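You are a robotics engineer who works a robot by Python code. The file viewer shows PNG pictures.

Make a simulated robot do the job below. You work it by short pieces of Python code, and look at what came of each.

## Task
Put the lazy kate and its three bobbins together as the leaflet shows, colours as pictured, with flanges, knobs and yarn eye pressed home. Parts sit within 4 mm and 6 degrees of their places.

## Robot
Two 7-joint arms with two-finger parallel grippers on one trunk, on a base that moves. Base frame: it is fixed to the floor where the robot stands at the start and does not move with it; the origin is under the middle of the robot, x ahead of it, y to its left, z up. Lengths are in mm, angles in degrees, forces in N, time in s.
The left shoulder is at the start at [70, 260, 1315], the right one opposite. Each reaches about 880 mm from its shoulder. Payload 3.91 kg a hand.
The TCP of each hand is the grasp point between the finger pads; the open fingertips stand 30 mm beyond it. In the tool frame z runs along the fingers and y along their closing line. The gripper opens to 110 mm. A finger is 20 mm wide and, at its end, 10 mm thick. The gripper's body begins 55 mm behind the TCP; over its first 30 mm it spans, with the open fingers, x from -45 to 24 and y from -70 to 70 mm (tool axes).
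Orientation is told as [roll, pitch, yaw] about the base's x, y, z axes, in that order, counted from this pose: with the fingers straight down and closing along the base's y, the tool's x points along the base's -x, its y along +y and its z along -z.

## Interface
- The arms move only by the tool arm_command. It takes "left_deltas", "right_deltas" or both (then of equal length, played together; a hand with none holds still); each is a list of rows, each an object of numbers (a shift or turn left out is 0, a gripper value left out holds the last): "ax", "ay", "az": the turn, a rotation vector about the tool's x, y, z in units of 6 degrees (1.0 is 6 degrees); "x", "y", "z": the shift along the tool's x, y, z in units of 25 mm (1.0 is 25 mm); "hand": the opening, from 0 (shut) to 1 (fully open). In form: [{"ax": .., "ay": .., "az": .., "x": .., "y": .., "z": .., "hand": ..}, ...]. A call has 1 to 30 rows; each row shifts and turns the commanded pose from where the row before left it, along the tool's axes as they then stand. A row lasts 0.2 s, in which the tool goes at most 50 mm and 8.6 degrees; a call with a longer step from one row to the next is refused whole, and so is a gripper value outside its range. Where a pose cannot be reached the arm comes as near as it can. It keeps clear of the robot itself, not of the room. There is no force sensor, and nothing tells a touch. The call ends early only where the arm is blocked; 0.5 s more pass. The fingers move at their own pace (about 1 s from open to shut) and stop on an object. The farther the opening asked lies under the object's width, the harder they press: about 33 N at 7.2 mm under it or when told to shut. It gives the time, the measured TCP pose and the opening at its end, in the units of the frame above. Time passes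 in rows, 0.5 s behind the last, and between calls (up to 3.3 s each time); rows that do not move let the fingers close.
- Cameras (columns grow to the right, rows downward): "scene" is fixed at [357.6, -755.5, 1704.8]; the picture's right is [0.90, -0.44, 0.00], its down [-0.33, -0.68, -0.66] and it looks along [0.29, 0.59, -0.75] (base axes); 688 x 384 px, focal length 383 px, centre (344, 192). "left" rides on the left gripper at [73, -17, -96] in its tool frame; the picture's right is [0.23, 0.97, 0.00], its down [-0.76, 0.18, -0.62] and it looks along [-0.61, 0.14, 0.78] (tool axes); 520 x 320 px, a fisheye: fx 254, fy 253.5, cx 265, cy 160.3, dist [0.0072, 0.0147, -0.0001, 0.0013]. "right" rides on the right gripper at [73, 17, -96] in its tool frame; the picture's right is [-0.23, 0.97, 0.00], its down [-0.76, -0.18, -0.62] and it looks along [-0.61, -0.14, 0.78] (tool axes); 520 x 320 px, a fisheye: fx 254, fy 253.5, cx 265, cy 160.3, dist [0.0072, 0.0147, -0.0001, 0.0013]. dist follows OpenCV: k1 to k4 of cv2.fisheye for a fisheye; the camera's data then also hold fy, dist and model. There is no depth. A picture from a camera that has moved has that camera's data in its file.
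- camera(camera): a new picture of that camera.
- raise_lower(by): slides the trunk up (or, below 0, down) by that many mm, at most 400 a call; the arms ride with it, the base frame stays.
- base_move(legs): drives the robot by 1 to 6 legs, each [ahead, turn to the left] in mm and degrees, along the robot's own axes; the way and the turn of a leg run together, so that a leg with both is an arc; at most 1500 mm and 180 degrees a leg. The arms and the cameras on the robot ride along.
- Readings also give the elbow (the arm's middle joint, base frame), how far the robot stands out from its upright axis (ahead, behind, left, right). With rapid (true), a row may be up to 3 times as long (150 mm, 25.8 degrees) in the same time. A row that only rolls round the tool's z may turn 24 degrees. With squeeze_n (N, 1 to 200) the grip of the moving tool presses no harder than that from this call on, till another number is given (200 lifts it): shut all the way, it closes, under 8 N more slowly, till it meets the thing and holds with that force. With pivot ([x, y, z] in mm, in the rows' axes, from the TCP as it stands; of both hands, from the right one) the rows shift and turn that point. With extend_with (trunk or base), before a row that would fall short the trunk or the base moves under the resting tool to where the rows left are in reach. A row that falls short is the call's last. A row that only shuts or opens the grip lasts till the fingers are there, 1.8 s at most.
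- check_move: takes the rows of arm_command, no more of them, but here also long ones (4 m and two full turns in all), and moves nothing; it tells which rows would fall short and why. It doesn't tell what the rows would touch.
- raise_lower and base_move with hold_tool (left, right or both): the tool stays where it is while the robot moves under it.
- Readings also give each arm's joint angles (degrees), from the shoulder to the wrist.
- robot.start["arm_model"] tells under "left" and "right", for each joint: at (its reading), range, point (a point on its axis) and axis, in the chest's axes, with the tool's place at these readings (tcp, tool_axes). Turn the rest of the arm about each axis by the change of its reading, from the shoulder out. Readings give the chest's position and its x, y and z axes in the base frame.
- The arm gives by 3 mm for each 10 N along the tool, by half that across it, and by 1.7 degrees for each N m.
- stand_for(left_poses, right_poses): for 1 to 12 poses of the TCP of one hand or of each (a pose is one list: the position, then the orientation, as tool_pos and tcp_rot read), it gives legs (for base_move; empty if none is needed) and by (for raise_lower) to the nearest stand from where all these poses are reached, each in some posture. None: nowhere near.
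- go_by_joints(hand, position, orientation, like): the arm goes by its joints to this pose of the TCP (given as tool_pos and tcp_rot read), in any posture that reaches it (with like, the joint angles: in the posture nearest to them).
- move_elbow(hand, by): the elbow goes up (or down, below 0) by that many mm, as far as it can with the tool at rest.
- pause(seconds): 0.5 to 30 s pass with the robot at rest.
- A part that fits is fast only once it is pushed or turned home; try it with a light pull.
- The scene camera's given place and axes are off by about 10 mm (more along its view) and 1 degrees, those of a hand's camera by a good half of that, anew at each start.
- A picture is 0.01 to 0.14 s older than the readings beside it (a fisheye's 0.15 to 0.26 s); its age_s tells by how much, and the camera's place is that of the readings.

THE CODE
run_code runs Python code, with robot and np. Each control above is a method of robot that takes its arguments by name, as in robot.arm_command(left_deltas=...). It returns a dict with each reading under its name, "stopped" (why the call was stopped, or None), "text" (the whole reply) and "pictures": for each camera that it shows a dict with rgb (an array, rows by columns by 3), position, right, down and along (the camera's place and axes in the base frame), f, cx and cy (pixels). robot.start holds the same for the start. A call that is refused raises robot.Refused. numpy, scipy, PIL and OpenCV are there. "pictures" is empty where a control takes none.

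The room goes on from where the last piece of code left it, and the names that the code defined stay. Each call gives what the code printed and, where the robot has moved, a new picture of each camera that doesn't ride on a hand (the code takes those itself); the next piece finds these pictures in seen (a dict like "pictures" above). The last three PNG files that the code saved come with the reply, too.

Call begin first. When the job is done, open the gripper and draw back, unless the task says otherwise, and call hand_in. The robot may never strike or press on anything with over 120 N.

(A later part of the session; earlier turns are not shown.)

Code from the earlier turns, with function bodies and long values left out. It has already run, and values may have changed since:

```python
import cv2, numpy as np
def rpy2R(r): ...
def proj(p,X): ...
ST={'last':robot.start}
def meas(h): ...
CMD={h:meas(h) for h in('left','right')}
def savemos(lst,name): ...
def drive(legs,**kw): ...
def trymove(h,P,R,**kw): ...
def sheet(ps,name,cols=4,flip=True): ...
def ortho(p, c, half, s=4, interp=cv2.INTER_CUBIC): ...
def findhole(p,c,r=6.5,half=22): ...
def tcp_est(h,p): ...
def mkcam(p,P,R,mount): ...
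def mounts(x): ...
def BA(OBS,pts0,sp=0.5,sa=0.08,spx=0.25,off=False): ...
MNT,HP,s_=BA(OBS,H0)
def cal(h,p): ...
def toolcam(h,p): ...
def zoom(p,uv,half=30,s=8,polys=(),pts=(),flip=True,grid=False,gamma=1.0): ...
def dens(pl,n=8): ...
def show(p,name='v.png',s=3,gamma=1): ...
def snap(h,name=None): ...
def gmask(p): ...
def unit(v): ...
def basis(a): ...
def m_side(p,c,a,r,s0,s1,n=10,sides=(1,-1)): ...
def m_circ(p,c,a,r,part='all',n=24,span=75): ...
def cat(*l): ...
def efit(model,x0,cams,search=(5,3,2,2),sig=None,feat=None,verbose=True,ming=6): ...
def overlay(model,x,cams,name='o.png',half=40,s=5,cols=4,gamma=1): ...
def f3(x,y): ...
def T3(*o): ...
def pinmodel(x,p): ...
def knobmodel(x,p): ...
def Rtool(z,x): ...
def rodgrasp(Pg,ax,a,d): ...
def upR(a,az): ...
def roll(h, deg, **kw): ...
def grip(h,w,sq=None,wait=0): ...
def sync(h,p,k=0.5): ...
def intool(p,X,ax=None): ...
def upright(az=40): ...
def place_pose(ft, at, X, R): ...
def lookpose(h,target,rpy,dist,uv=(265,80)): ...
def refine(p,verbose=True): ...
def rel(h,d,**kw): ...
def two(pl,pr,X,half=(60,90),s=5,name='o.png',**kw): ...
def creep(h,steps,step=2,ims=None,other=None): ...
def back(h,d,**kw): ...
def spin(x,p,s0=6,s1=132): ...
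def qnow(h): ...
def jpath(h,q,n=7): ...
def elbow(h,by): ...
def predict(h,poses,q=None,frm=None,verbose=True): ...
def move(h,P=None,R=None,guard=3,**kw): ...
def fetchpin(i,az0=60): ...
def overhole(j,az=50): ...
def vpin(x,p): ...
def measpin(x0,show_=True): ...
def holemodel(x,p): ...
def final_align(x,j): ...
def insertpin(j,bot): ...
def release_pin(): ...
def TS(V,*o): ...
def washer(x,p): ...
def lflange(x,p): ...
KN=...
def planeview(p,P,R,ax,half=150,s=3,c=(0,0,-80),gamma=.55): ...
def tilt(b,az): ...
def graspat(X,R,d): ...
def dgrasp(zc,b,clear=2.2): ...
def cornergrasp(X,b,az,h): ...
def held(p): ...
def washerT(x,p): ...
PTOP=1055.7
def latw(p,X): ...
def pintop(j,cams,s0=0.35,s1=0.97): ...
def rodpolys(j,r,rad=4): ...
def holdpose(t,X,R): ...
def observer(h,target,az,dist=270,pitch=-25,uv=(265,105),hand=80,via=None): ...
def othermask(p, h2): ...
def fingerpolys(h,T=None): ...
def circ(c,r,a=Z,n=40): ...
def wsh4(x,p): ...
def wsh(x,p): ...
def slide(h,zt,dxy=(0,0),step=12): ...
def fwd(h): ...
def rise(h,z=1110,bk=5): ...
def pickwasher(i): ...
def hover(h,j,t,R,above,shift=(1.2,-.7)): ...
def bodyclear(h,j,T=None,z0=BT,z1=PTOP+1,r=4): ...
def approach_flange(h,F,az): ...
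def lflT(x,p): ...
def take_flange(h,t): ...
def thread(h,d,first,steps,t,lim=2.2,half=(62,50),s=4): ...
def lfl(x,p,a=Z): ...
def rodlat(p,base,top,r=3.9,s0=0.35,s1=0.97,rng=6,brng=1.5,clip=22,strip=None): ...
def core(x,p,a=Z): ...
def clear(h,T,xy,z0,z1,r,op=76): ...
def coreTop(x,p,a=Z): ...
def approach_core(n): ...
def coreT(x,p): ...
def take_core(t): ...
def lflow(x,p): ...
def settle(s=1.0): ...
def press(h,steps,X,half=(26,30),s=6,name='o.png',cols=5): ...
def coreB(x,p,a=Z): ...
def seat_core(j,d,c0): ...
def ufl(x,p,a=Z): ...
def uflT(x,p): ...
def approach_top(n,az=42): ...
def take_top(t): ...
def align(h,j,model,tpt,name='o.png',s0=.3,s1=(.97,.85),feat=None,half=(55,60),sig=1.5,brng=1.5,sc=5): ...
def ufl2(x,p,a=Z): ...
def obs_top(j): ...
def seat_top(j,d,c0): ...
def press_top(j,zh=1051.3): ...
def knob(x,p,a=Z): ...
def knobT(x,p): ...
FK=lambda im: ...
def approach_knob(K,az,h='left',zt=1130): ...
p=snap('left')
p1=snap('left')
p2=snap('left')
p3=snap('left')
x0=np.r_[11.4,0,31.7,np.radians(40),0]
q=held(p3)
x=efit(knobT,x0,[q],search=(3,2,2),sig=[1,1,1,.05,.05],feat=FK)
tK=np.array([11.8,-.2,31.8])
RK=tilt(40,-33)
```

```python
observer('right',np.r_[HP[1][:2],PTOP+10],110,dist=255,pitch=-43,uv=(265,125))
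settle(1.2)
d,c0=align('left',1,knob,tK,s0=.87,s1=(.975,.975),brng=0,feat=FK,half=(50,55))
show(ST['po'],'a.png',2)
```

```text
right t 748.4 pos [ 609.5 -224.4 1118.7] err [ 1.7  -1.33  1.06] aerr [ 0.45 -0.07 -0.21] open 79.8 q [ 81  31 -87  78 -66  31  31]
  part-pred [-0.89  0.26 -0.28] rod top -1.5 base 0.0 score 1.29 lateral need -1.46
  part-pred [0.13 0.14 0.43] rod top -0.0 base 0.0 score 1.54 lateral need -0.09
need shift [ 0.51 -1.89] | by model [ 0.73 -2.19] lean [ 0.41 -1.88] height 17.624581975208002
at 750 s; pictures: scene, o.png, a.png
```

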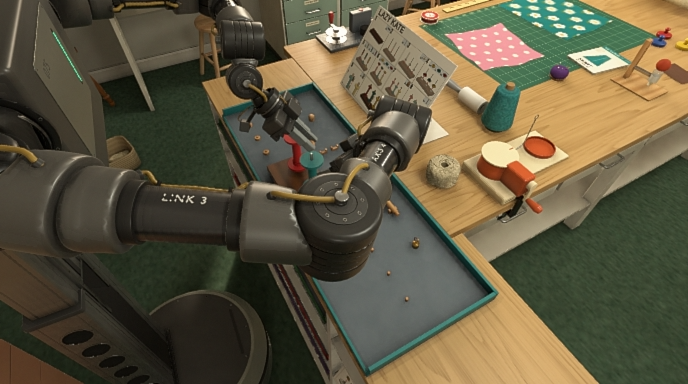

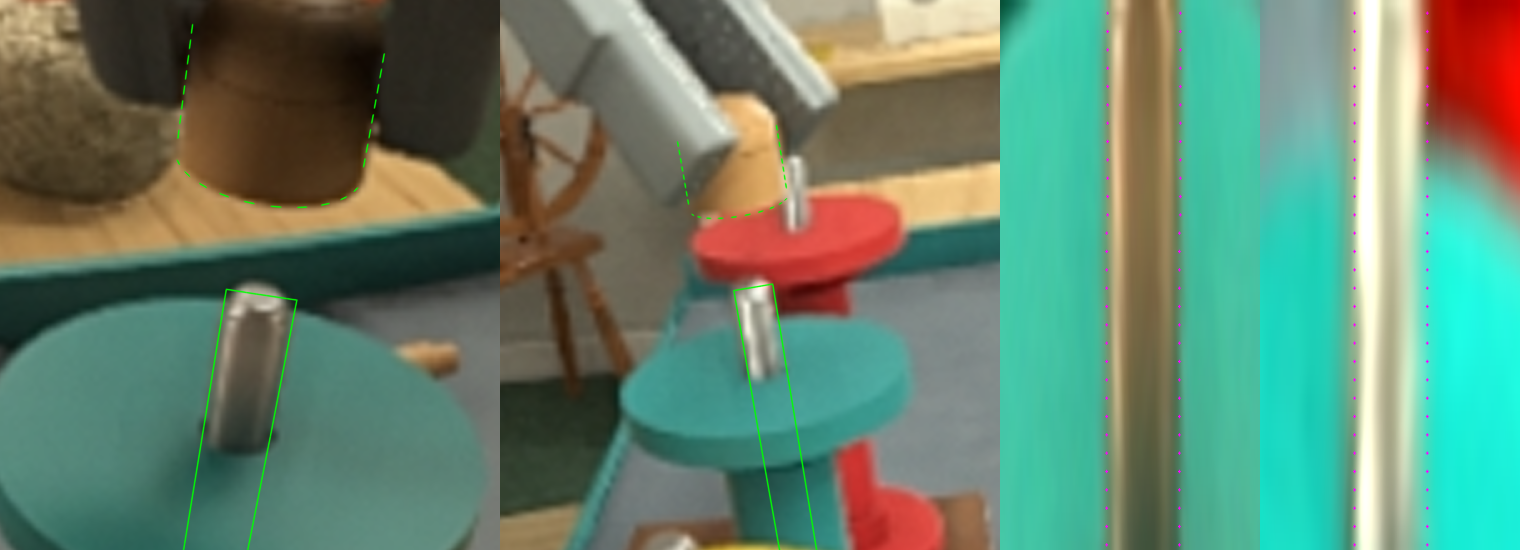

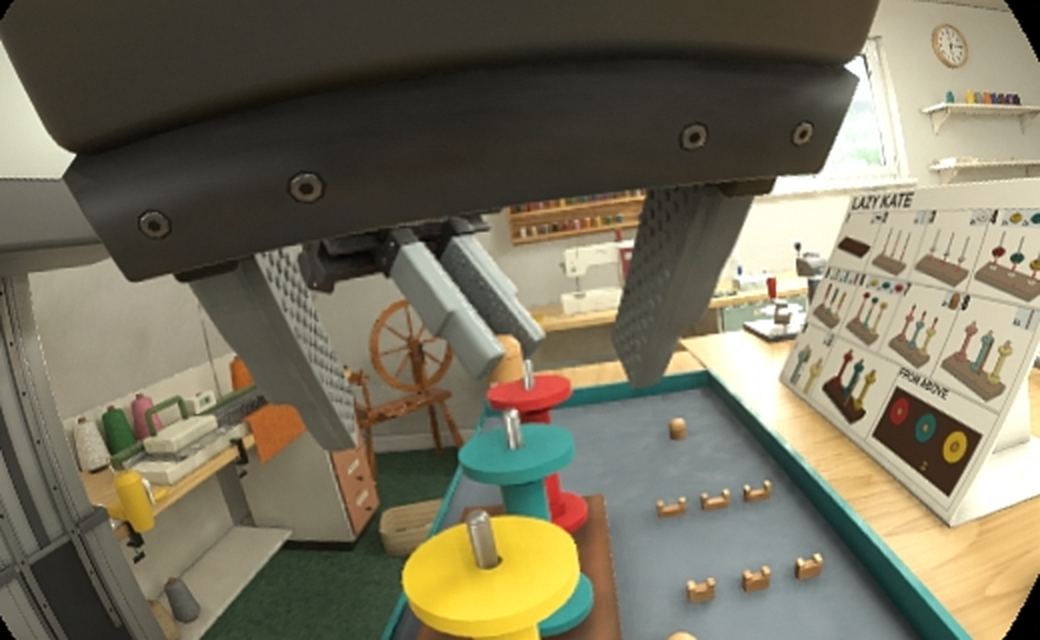

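```python
rel('left',[d[0],d[1],-12.5],step=4,hold=2); settle(1.2)
d,c0=align('left',1,knob,tK,s0=.87,s1=(.975,.975),brng=0,feat=FK,half=(50,55))
```

```text
left t 750.9 pos [ 575.8  -98.4 1091.7] err [ 0.68  0.9  -1.45] aerr [ 0.01 -0.13 -0.04] open 19.0 q [ 78  14 -94 111 -63 -47 140]
  part-pred [-1.22  0.43 -0.05] rod top -1.1 base 0.0 score 1.30 lateral need -0.18
  part-pred [-0.77 -0.04  0.34] rod top -0.2 base 0.0 score 1.54 lateral need -0.53
need shift [ 0.65 -0.52] | by model [-0.18 -0.28] lean [ 0.53 -1.49] height 4.973721394846962
at 752 s; pictures: scene, o.png
```

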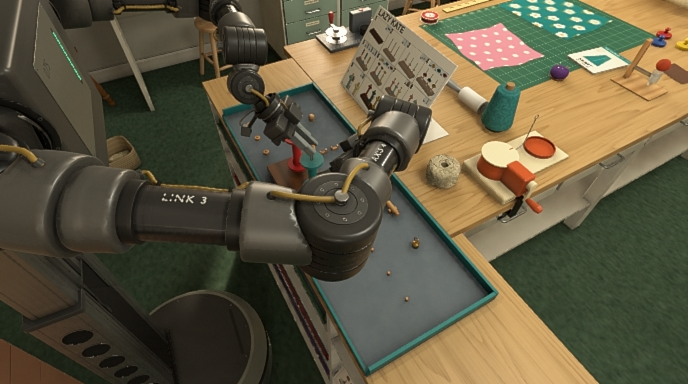

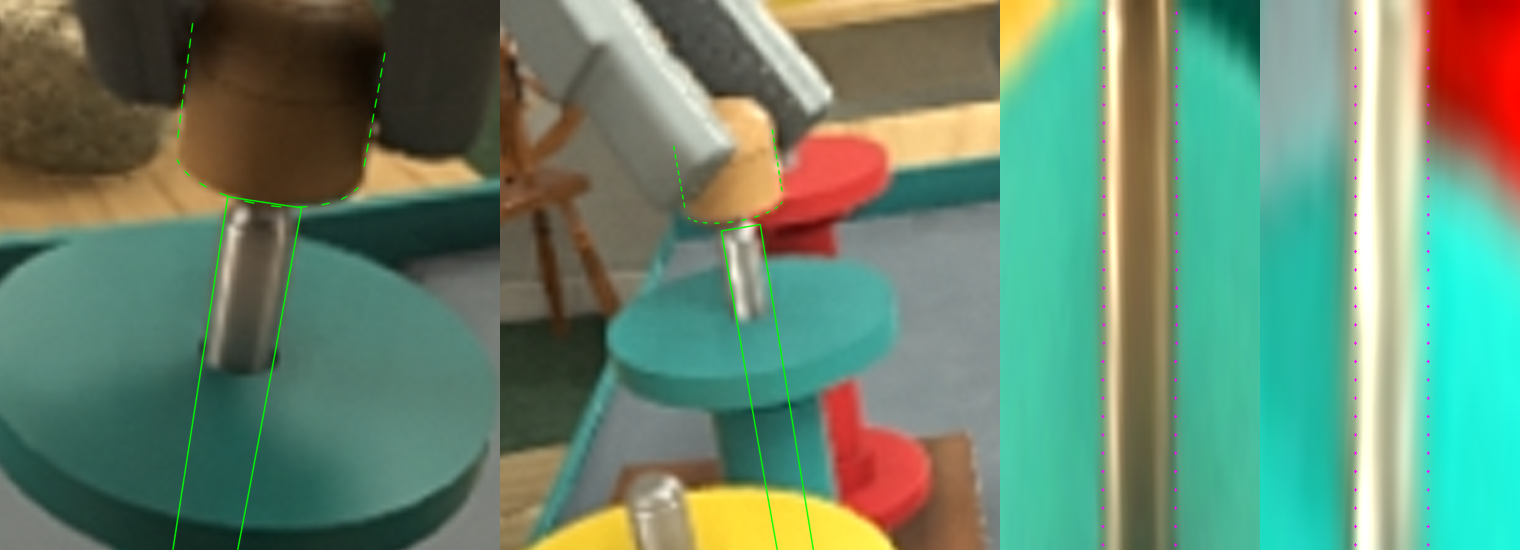

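```python
rel('left',[.5,-.4,-2],step=2,hold=2)
ims=[]
for dz in [2,2,2,2,2,2]:
    creep('left',[dz],step=1.5,ims=ims,other='right')
    if meas('left')[0][2]-CMD['left'][0][2]>3.2: print('LAG'); break
uv=proj(ims[0],np.r_[HP[1][:2],PTOP-2])
savemos([[zoom(p,uv,(24,34),6,gamma=.9) for p in ims]],'o.png')
print('knob bottom cmd',(CMD['left'][0]+CMD['left'][1]@tK)[2]-PTOP)
```

```text
left t 753.0 pos [ 575.   -99.8 1091.5] err [-0.62 -0.1   0.35] aerr [ 0.13 -0.08 -0.07] open 19.0 q [ 78  14 -94 110 -63 -47 140]
cmd z 1089.1 err [-0.61  0.45 -0.2 ] aerr [-0.12 -0.16 -0.06] open 19.0
cmd z 1087.1 err [ 0.34  0.71 -0.69] aerr [-0.05 -0.15 -0.07] open 19.0
cmd z 1085.1 err [0.26 0.24 0.33] aerr [ 0.03 -0.11 -0.11] open 19.0
cmd z 1083.1 err [0.24 0.01 0.58] aerr [-0.04 -0.07 -0.13] open 19.0
cmd z 1081.1 err [ 0.06 -0.28  0.09] aerr [ 0.02 -0.06 -0.08] open 19.0
cmd z 1079.1 err [-0.55  0.63  0.42] aerr [ 0.01 -0.19 -0.17] open 19.0
knob bottom cmd -8.500000000000227
at 758 s; pictures: scene, o.png
```

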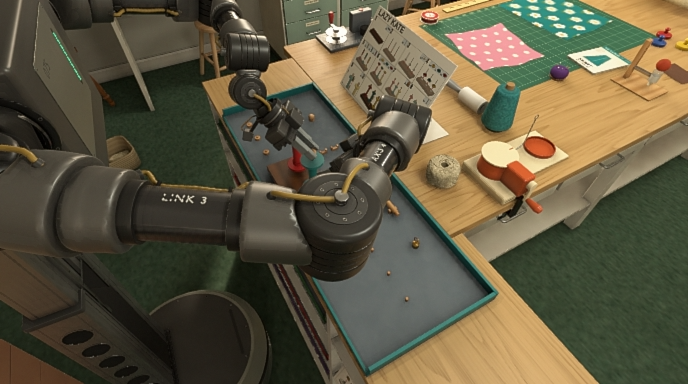

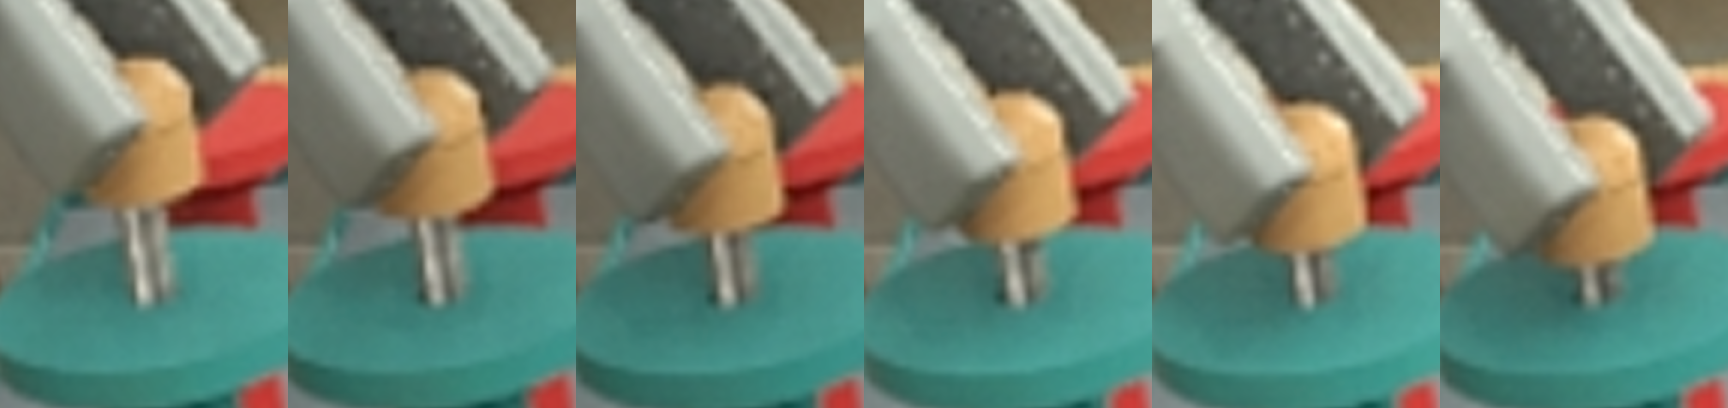

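```python
press('left',[1.5,1.5,1.5,1.5,1.5],np.r_[HP[1][:2],PTOP-4],half=(24,30),s=7)
```

```text
cmd z 1077.6 tcp z 1077.8 err [0.03 0.71 0.16] aerr [ 0.03 -0.13 -0.2 ] open 19.0
cmd z 1076.1 tcp z 1078.0 err [-0.38  0.8   1.9 ] aerr [-0.01 -0.21 -0.15] open 19.0
cmd z 1074.6 tcp z 1077.5 err [-0.07 -0.73  2.81] aerr [-0.12 -0.28 -0.15] open 19.0
cmd z 1073.1 tcp z 1077.7 err [-0.77 -0.17  4.55] aerr [-0.26 -0.41 -0.11] open 19.0
cmd z 1071.6 tcp z 1077.8 err [-0.18 -0.94  6.19] aerr [-0.22 -0.68  0.07] open 19.0
at 763 s; pictures: scene, o.png
```

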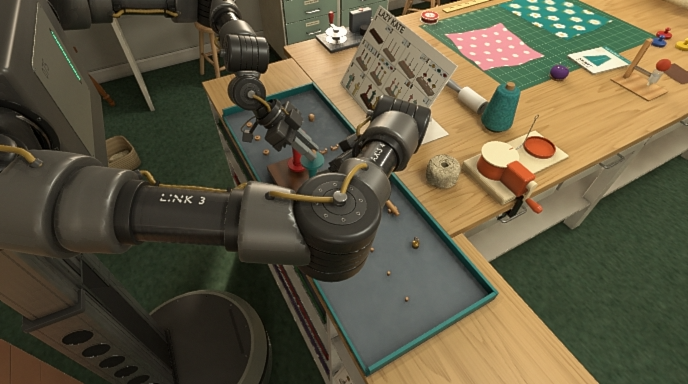

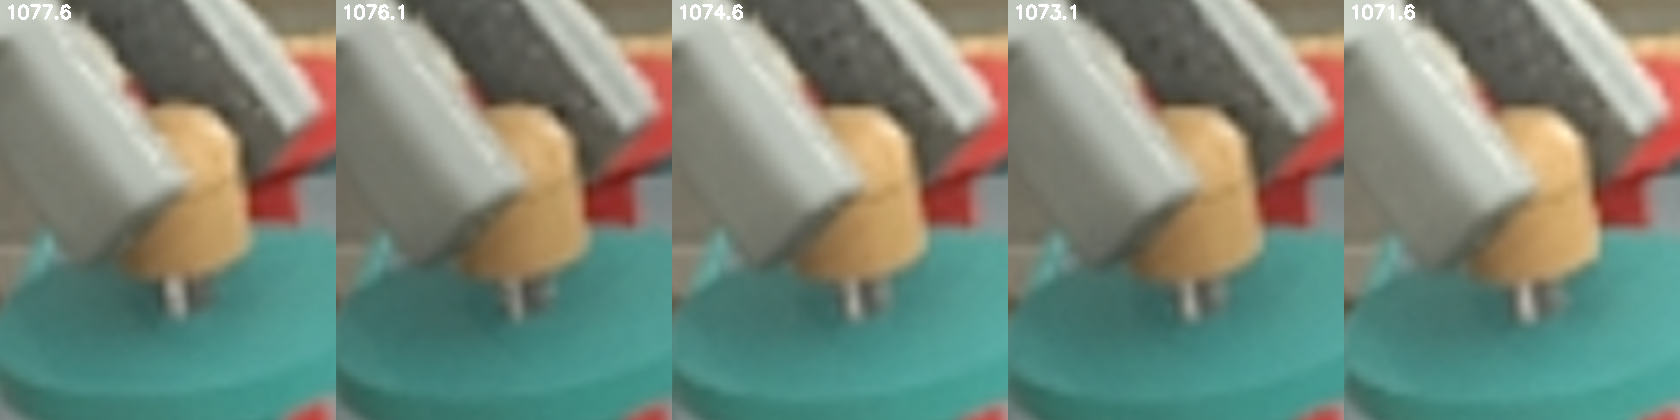

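```python
press('left',[1.2,1.2,1.2],np.r_[HP[1][:2],PTOP-4],half=(24,30),s=9)
```

```text
cmd z 1070.4 tcp z 1077.8 err [-0.19  0.26  7.35] aerr [-0.41 -0.77  0.01] open 19.0
cmd z 1069.2 tcp z 1077.9 err [-0.89 -0.6   8.65] aerr [-0.49 -0.84 -0.03] open 19.0
cmd z 1068.0 tcp z 1076.9 err [-0.96  0.53  8.84] aerr [-0.61 -0.98 -0.03] open 19.0
at 766 s; pictures: scene, o.png
```

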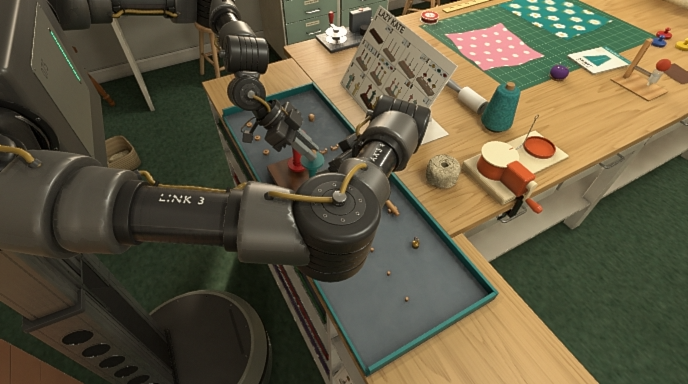

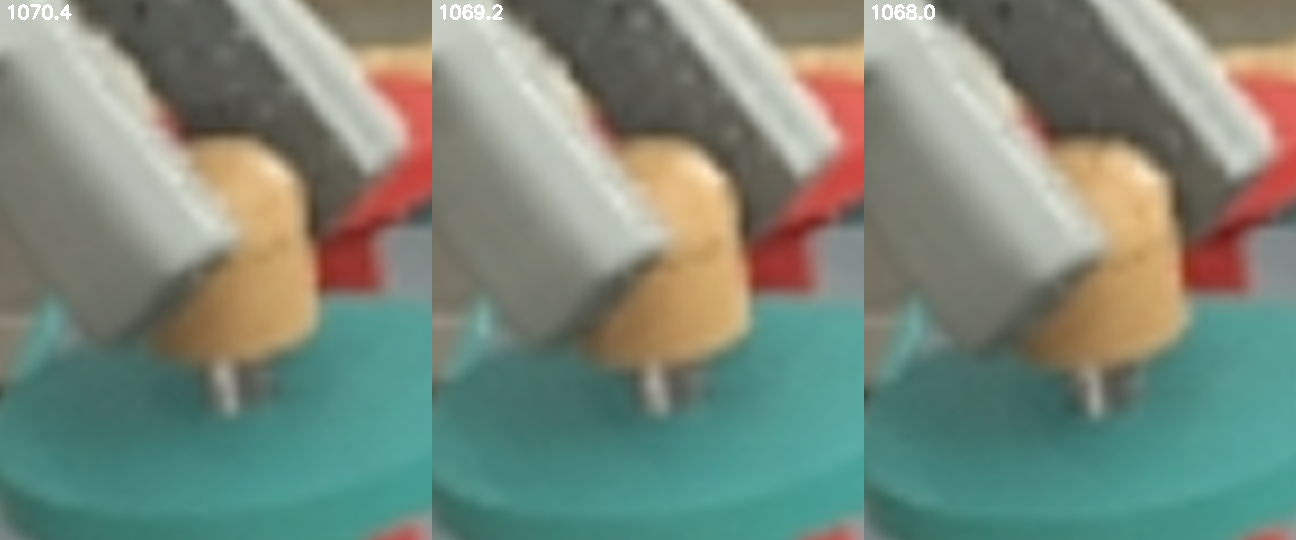

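```python
ims=[snap('right')]
P=CMD['left'][0]
move('left',[P[0],P[1],1077.0],step=3,hold=2,tol=25); ims.append(snap('right'))
for z in (1079.5,1082):
    move('left',[P[0],P[1],z],step=1.5,hold=3,tol=25); ims.append(snap('right'))
uv=proj(ims[0],np.r_[HP[1][:2],PTOP-14])
row=[zoom(p,uv,(36,44),6,gamma=.9) for p in ims]
for im in row:
    for y in range(0,im.shape[0],48): cv2.line(im,(0,y),(im.shape[1],y),(255,255,255),1)
savemos([row],'o.png')
```

```text
left t 767.1 pos [ 576.8  -99.7 1078.7] err [ 1.18 -0.    1.7 ] aerr [-0.04 -0.33 -0.17] open 19.0 q [ 76  15 -94 109 -60 -48 136]
left t 768.1 pos [ 575.1  -99.6 1078.1] err [-0.52  0.1  -1.4 ] aerr [ 0.02 -0.25 -0.17] open 19.0 q [ 76  15 -94 110 -60 -48 137]
left t 769.2 pos [ 574.5  -97.8 1081.3] err [-1.12  1.9  -0.7 ] aerr [-0.04 -0.21 -0.04] open 19.0 q [ 77  15 -94 110 -61 -48 137]
at 769 s; pictures: scene, o.png
```

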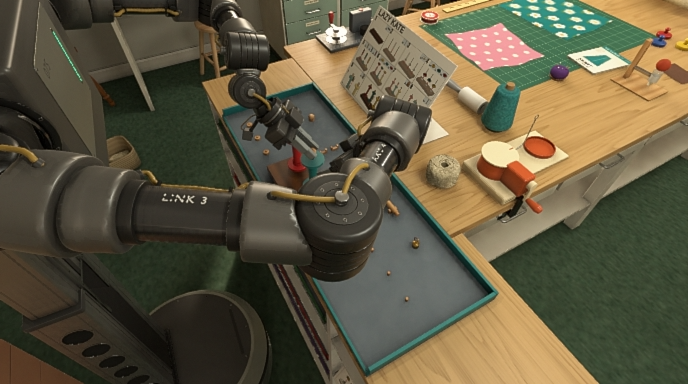

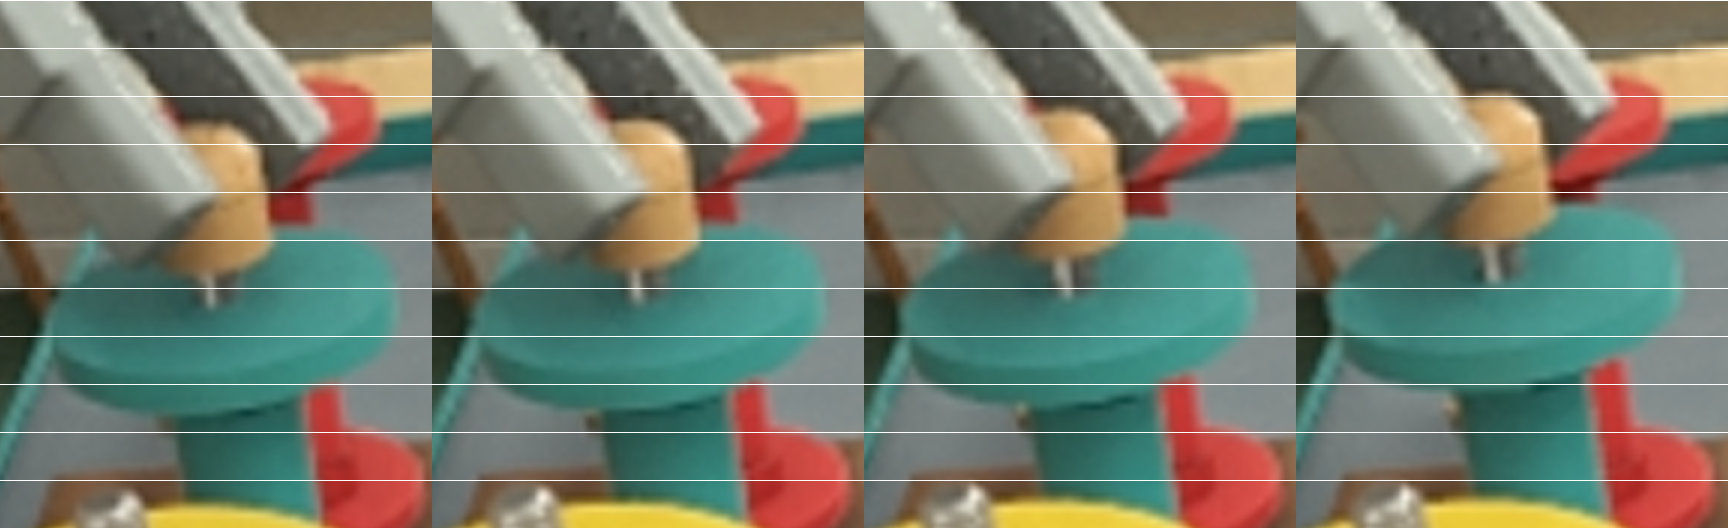

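```python
def reseat_release(h,zc,j,op=36):
    o='left' if h=='right' else 'right'
    P=CMD[h][0]; ims=[]
    move(h,[P[0],P[1],zc-3.5],step=1.5,hold=3,tol=25); ims.append(snap(o))
    move(h,[P[0],P[1],zc-.5],step=1.5,hold=2,tol=25)
    grip(h,op,wait=1); ims.append(snap(o))
    rise(h,1140); ims.append(snap(o))
    uv=proj(ims[0],np.r_[HP[j][:2],PTOP-14])
    row=[zoom(p,uv,(36,44),6,gamma=.9) for p in ims]
    for im in row:
        for y in range(0,im.shape[0],48): cv2.line(im,(0,y),(20,y),(255,255,255),1)
    savemos([row],'o.png'); return ims
ims=reseat_release('left',1077.3,1); KV={1:ims[-1]}
```

```text
left t 771.1 pos [ 574.9 -100.1 1077.4] err [-0.72 -0.4   3.6 ] aerr [-0.1  -0.29 -0.04] open 19.0 q [ 76  15 -94 109 -60 -49 136]
left t 772.0 pos [ 575.  -100.2 1077.5] err [-0.62 -0.5   0.7 ] aerr [ 0.06 -0.04 -0.14] open 19.0 q [ 76  15 -94 109 -60 -48 136]
left opening 36.1 pos [ 575.2 -100.2 1077.3] err [-0.42 -0.5   0.5 ]
at 775 s; pictures: scene, o.png
```

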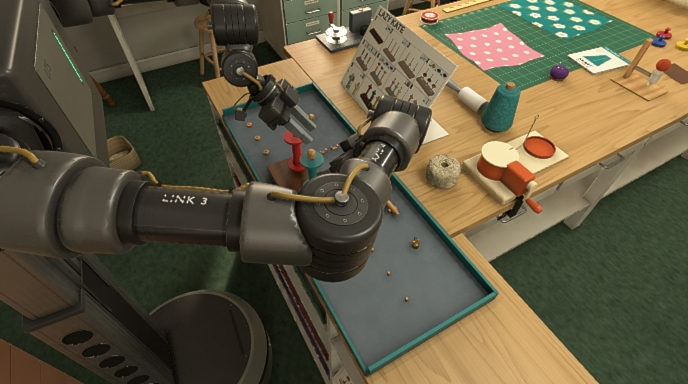

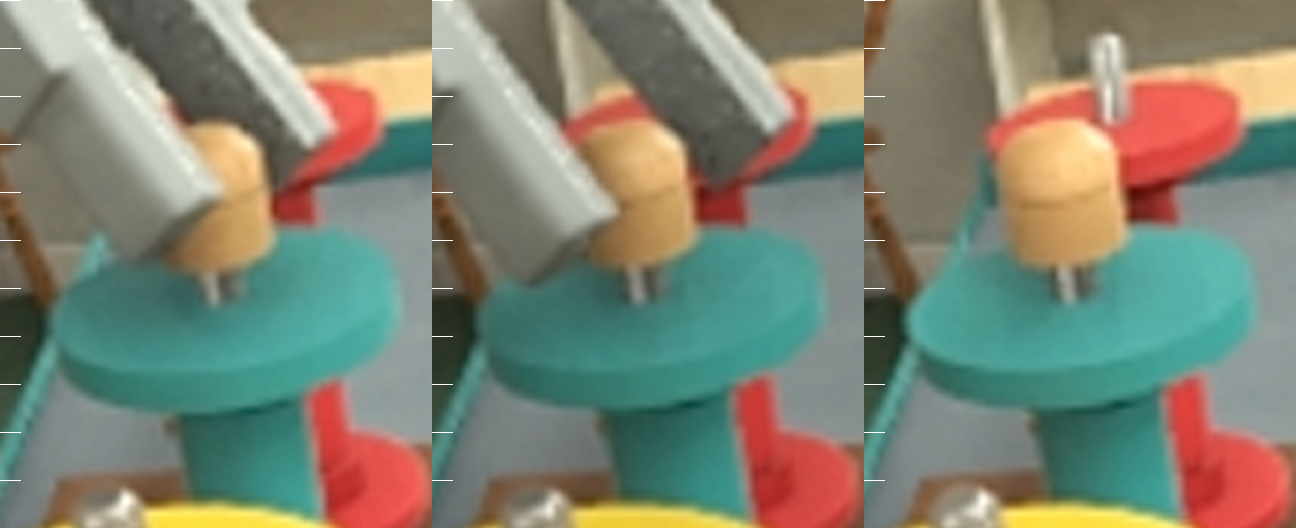

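```python
t=approach_knob(KN[1],-40,zt=1140)
```

```text
fit [705.96 215.94 887.75] n [24] med px 0.08
[-0.54  0.72 -0.05]
left t 781.3 pos [696.8 223.2 919.6] err [-0.8   0.51  0.19] aerr [-0.03 -0.    0.02] open 36.1 q [ 57  43 -87  69 -24   0  67]
fit [705.86 214.59 886.7 ] n [15] med px 0.08
in tool [11.88 -0.99 32.54] plan [11.41  0.   31.69]
at 781 s; pictures: scene, o.png
```

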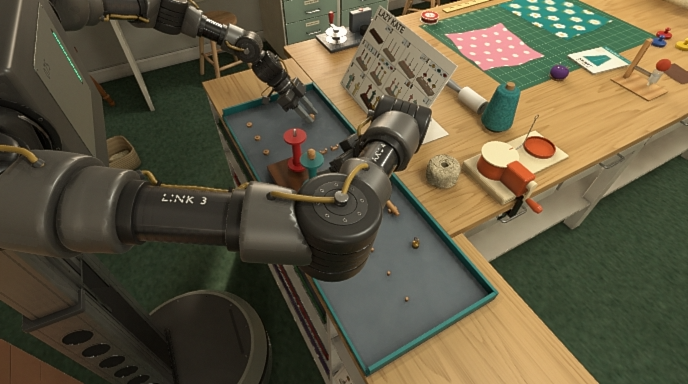

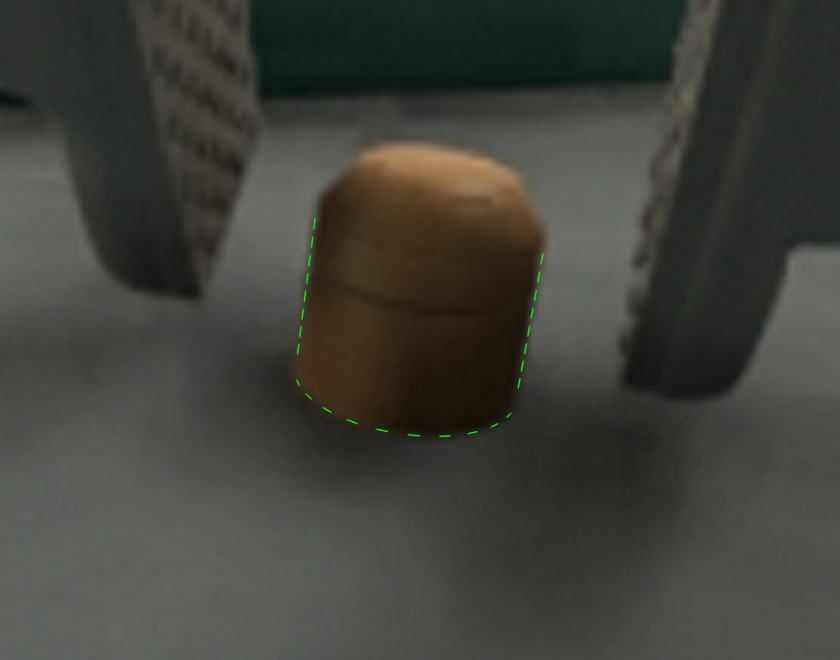

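```python
def grab_knob(h='left',zt=1130):
    grip(h,0,sq=200,wait=3)
    rel(h,[0,0,8],step=3,hold=1,verbose=False); rel(h,[0,0,14],step=7,hold=2); p3=snap(h)
    x=efit(knobT,np.r_[11.4,0,31.7,np.radians(40),0],[held(p3)],search=(3,2,2),sig=[1,1,1,.05,.05],feat=FK); print(x[:3],np.degrees(x[3:]))
    move(h,np.r_[CMD[h][0][:2],zt],verbose=False); return x
x=grab_knob()
hover('left',0,tK,RK,12,shift=(1.2,-1.))
print(lookpose('right',np.r_[HP[0][:2],PTOP+10],rpy2R([0,-38,116]),255,(265,120)))
print(lookpose('right',np.r_[HP[0][:2],PTOP+10],rpy2R([0,-38,110]),255,(265,120)))
R=rpy2R([0,-38,116]); P=lookpose('right',np.r_[HP[0][:2],PTOP+10],R,255,(265,120))
print([clear('right',(P,R),HP[j][:2],1000,1068,10,op=80) for j in range(3)], predict('right',[(P,R)]))
```

```text
left opening 19.1 pos [697.  223.5 919.3] err [-0.6   0.81 -0.11] 
left t 784.6 pos [697.4 223.2 941.2] err [-0.2   0.51 -0.21] aerr [-0.02  0.12 -0.05] open 19.1 q [ 58  45 -86  72 -27  -1  68]
fit [11.33 -0.47 31.8   0.68  0.  ] n [10] med px 0.11
[11.33 -0.47 31.8 ] [39.21  0.15]
left t 791.3 pos [ 568.1    1.2 1098.3] err [-1.06 -0.35 -1.35] aerr [0.17 0.13 0.06] open 19.1 q [ 75  31 -88 122 -63 -45 133]
[ 611.44 -113.46 1132.51]
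[ 599.79 -116.41 1132.51]
 pred [ 611.44 -113.46 1132.51] [  91.   15. -102.   74.  -55.   35.   42.] worst margin 25
[91.1, 30.8, 75.7] 25.204094516044933
at 791 s; pictures: scene
```

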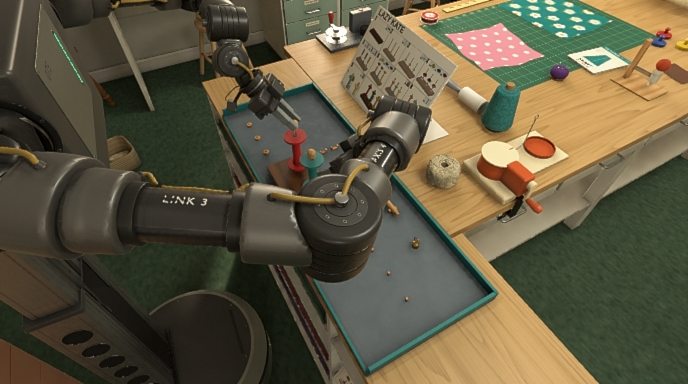

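```python
rel('right',[0,0,18],verbose=False)
observer('right',np.r_[HP[0][:2],PTOP+10],112,dist=255,pitch=-38,uv=(265,120))
settle(1.0)
d,c0=align('left',0,knob,tK,s0=.87,s1=(.975,.975),brng=0,feat=FK,half=(50,55))
```

```text
right t 793.3 pos [ 603.9 -116.  1132.9] err [ 0.19 -0.44  0.39] aerr [ 0.22  0.26 -0.08] open 79.8 q [ 83  18 -86  76 -67  24  40]
  part-pred [-0.09 -0.31  0.22] rod top -0.2 base 0.0 score 1.40 lateral need 1.28
  part-pred [-0.16  0.15  0.48] rod top -0.3 base 0.0 score 1.74 lateral need -0.87
need shift [0.61 1.13] | by model [0.57 0.79] lean [ 0.42 -0.43] height 11.299624103919768
at 794 s; pictures: scene, o.png
```

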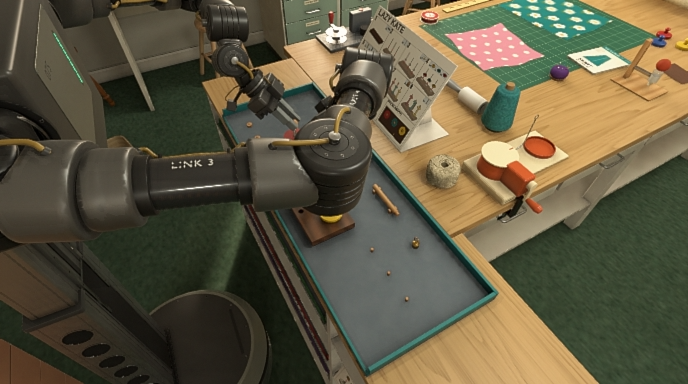

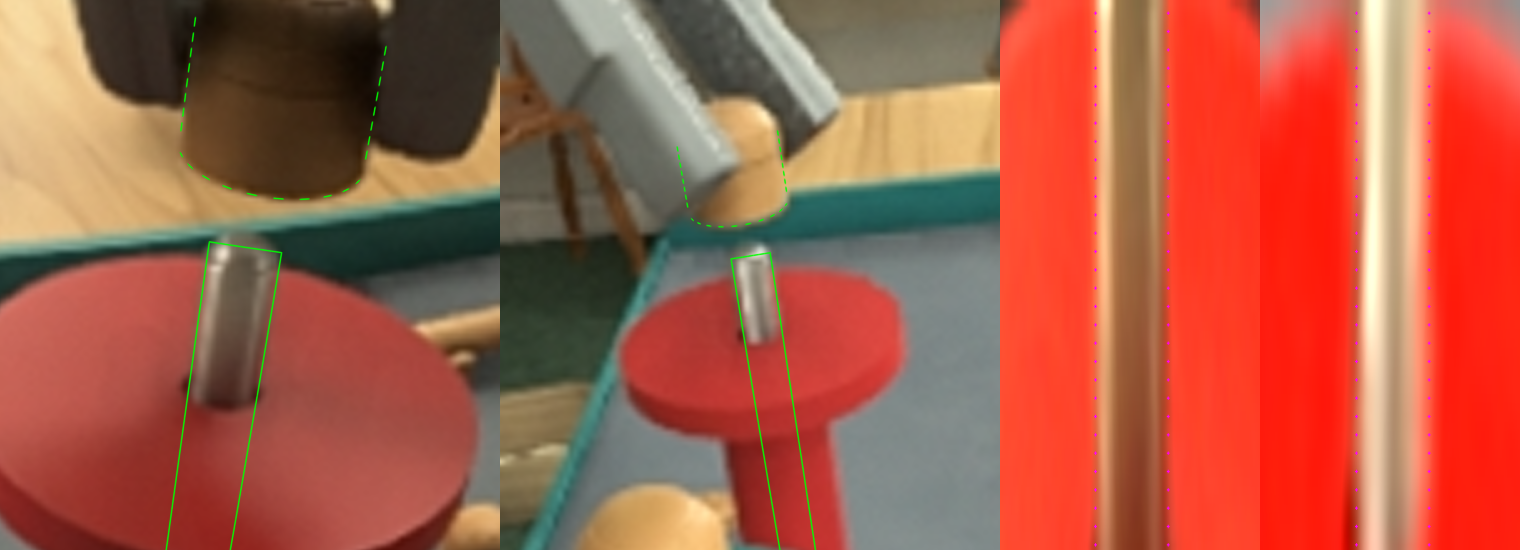

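```python
def thread_knob(h,j,d,first,steps=[2,2,2,2,2,2]):
    o='left' if h=='right' else 'right'
    rel(h,[d[0],d[1],-first],step=3,hold=2); ims=[]; ok=True
    for dz in steps:
        creep(h,[dz],step=1.5,ims=ims,other=o)
        if meas(h)[0][2]-CMD[h][0][2]>3.2: print('LAG'); ok=False; break
    uv=proj(ims[0],np.r_[HP[j][:2],PTOP-2])
    savemos([[zoom(p,uv,(24,34),6,gamma=.9) for p in ims[-6:]]],'a.png')
    print('knob bottom cmd',(CMD[h][0]+CMD[h][1]@tK)[2]-PTOP); return ok
ok=thread_knob('left',0,d,8.5)
if ok: press('left',[2,2,2,2,2,1.3],np.r_[HP[0][:2],PTOP-4],half=(24,30),s=6,cols=6)
```

```text
left t 795.4 pos [ 567.2    2.3 1090. ] err [-2.56 -0.38 -1.15] aerr [0.24 0.08 0.13] open 19.1 q [ 74  31 -88 121 -61 -46 130]
cmd z 1089.1 err [-1.21 -1.34 -0.51] aerr [0.13 0.05 0.01] open 19.1
cmd z 1087.1 err [-1.1  -0.96 -1.11] aerr [0.09 0.07 0.06] open 19.1
cmd z 1085.1 err [-1.55 -0.54  0.57] aerr [0.12 0.03 0.02] open 19.1
cmd z 1083.1 err [-1.32 -0.67 -0.19] aerr [0.15 0.02 0.08] open 19.1
cmd z 1081.1 err [-0.96 -0.31 -0.33] aerr [ 0.22  0.09 -0.08] open 19.1
cmd z 1079.1 err [-0.22 -0.97 -0.44] aerr [0.17 0.12 0.03] open 19.1
knob bottom cmd -8.500000000000227
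cmd z 1077.1 tcp z 1077.4 err [-0.06 -0.67  0.3 ] aerr [0.16 0.08 0.03] open 19.1
cmd z 1075.1 tcp z 1077.1 err [-1.92 -1.14  1.91] aerr [ 0.11 -0.11  0.13] open 19.1
cmd z 1073.1 tcp z 1077.0 err [-2.15 -1.36  3.81] aerr [ 0.07 -0.36  0.06] open 19.1
cmd z 1071.1 tcp z 1076.1 err [-1.09 -1.51  4.96] aerr [-0.08 -0.41  0.05] open 19.1
cmd z 1069.1 tcp z 1077.2 err [-0.91 -1.21  8.08] aerr [-0.23 -0.62  0.13] open 19.1
cmd z 1067.8 tcp z 1076.1 err [-0.33 -1.96  8.24] aerr [-0.36 -0.68  0.06] open 19.1
at 807 s; pictures: scene, a.png, o.png
```

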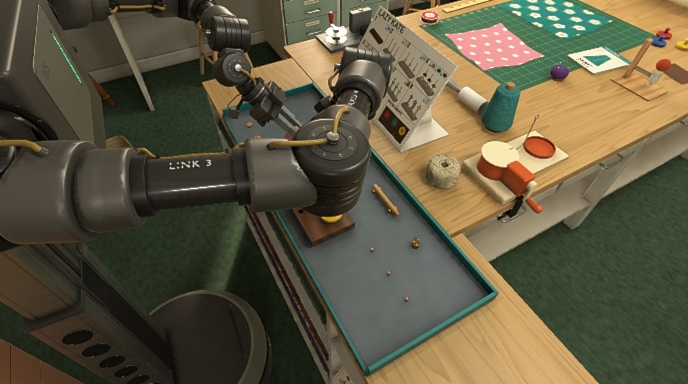

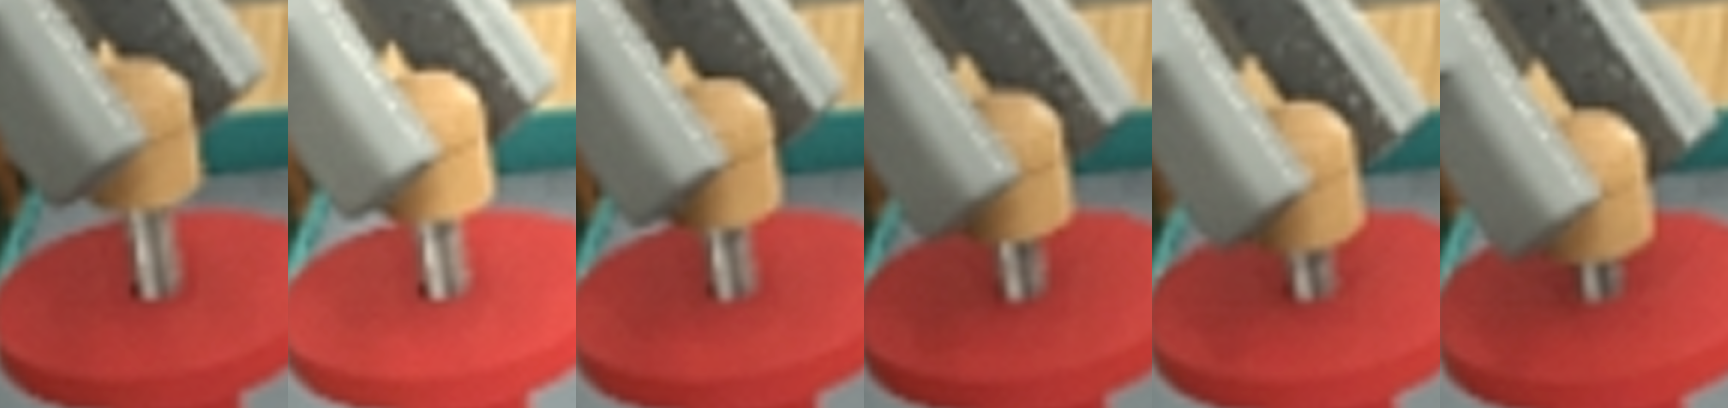

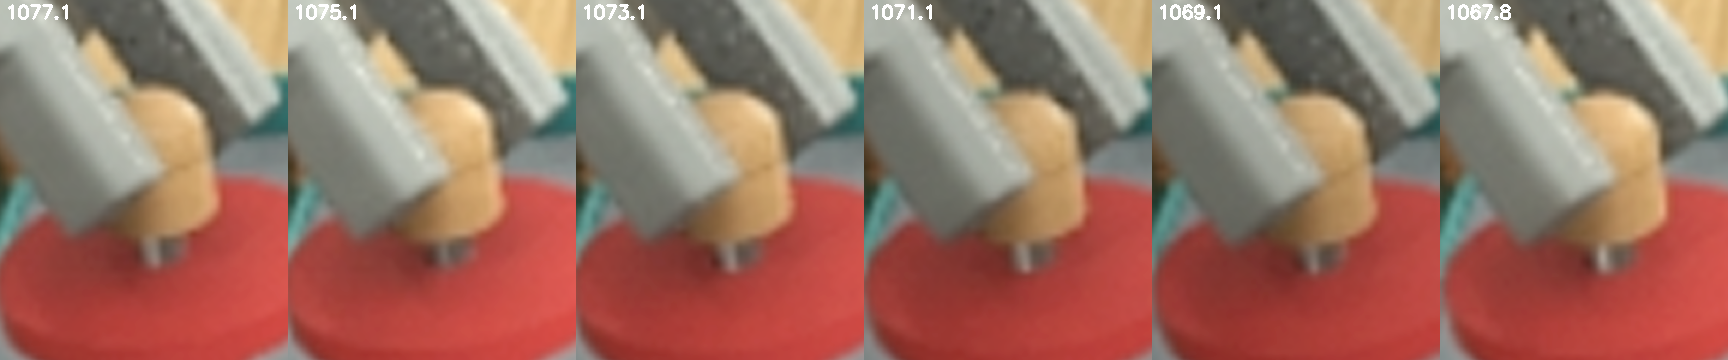

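```python
def pulltest(h,j,zc):
    o='left' if h=='right' else 'right'; P=CMD[h][0]; ims=[]
    move(h,[P[0],P[1],zc],step=3,hold=2,tol=25); ims.append(snap(o))
    for z in (zc+2.5,zc+5):
        move(h,[P[0],P[1],z],step=1.5,hold=3,tol=25); ims.append(snap(o))
    uv=proj(ims[0],np.r_[HP[j][:2],PTOP-14])
    row=[zoom(p,uv,(36,44),6,gamma=.9) for p in ims]
    for im in row:
        for y in range(0,im.shape[0],48): cv2.line(im,(0,y),(im.shape[1],y),(255,255,255),1)
    savemos([row],'o.png')
pulltest('left',0,1076.8)
```

```text
left t 808.6 pos [ 569.    -0.1 1076.7] err [-0.76 -2.78 -0.1 ] aerr [ 0.07 -0.17 -0.07] open 19.1 q [ 71  32 -88 120 -58 -47 126]
left t 809.7 pos [ 569.9    1.1 1078.2] err [ 0.14 -1.58 -1.1 ] aerr [0.12 0.04 0.16] open 19.1 q [ 72  32 -88 120 -59 -47 127]
left t 810.8 pos [ 569.1    1.1 1080.9] err [-0.66 -1.58 -0.9 ] aerr [0.12 0.04 0.16] open 19.1 q [ 72  32 -88 120 -59 -46 128]
at 811 s; pictures: scene, o.png
```

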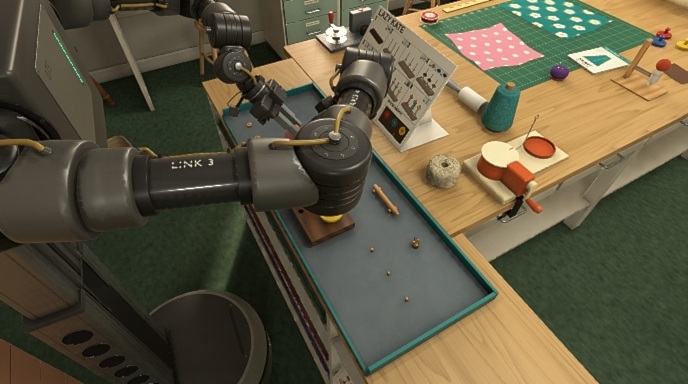

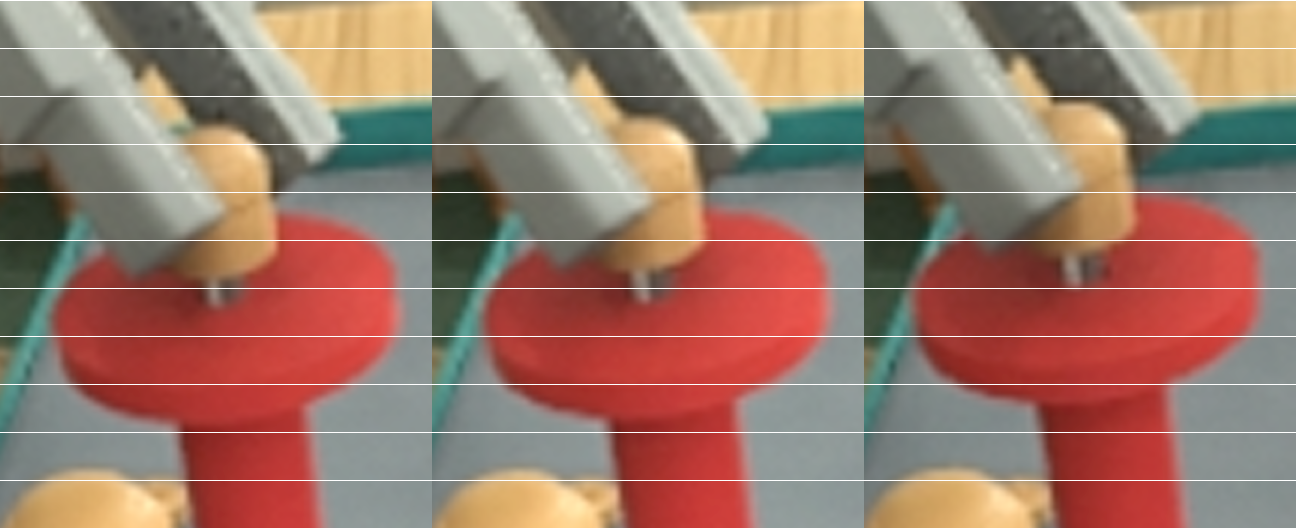

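```python
ims=reseat_release('left',1077.0,0); KV[0]=ims[-1]
```

```text
left t 812.7 pos [ 567.3    0.9 1076.6] err [-2.46 -1.78  3.1 ] aerr [-0.1  -0.29  0.06] open 19.1 q [ 71  32 -88 119 -57 -48 125]
left t 813.6 pos [ 567.6    1.  1076.7] err [-2.16 -1.68  0.2 ] aerr [-0.11 -0.17 -0.  ] open 19.1 q [ 71  32 -88 119 -57 -47 126]
left opening 35.9 pos [ 569.     1.9 1075.1] err [-0.76 -0.78 -1.4 ] 
at 816 s; pictures: scene, o.png
```

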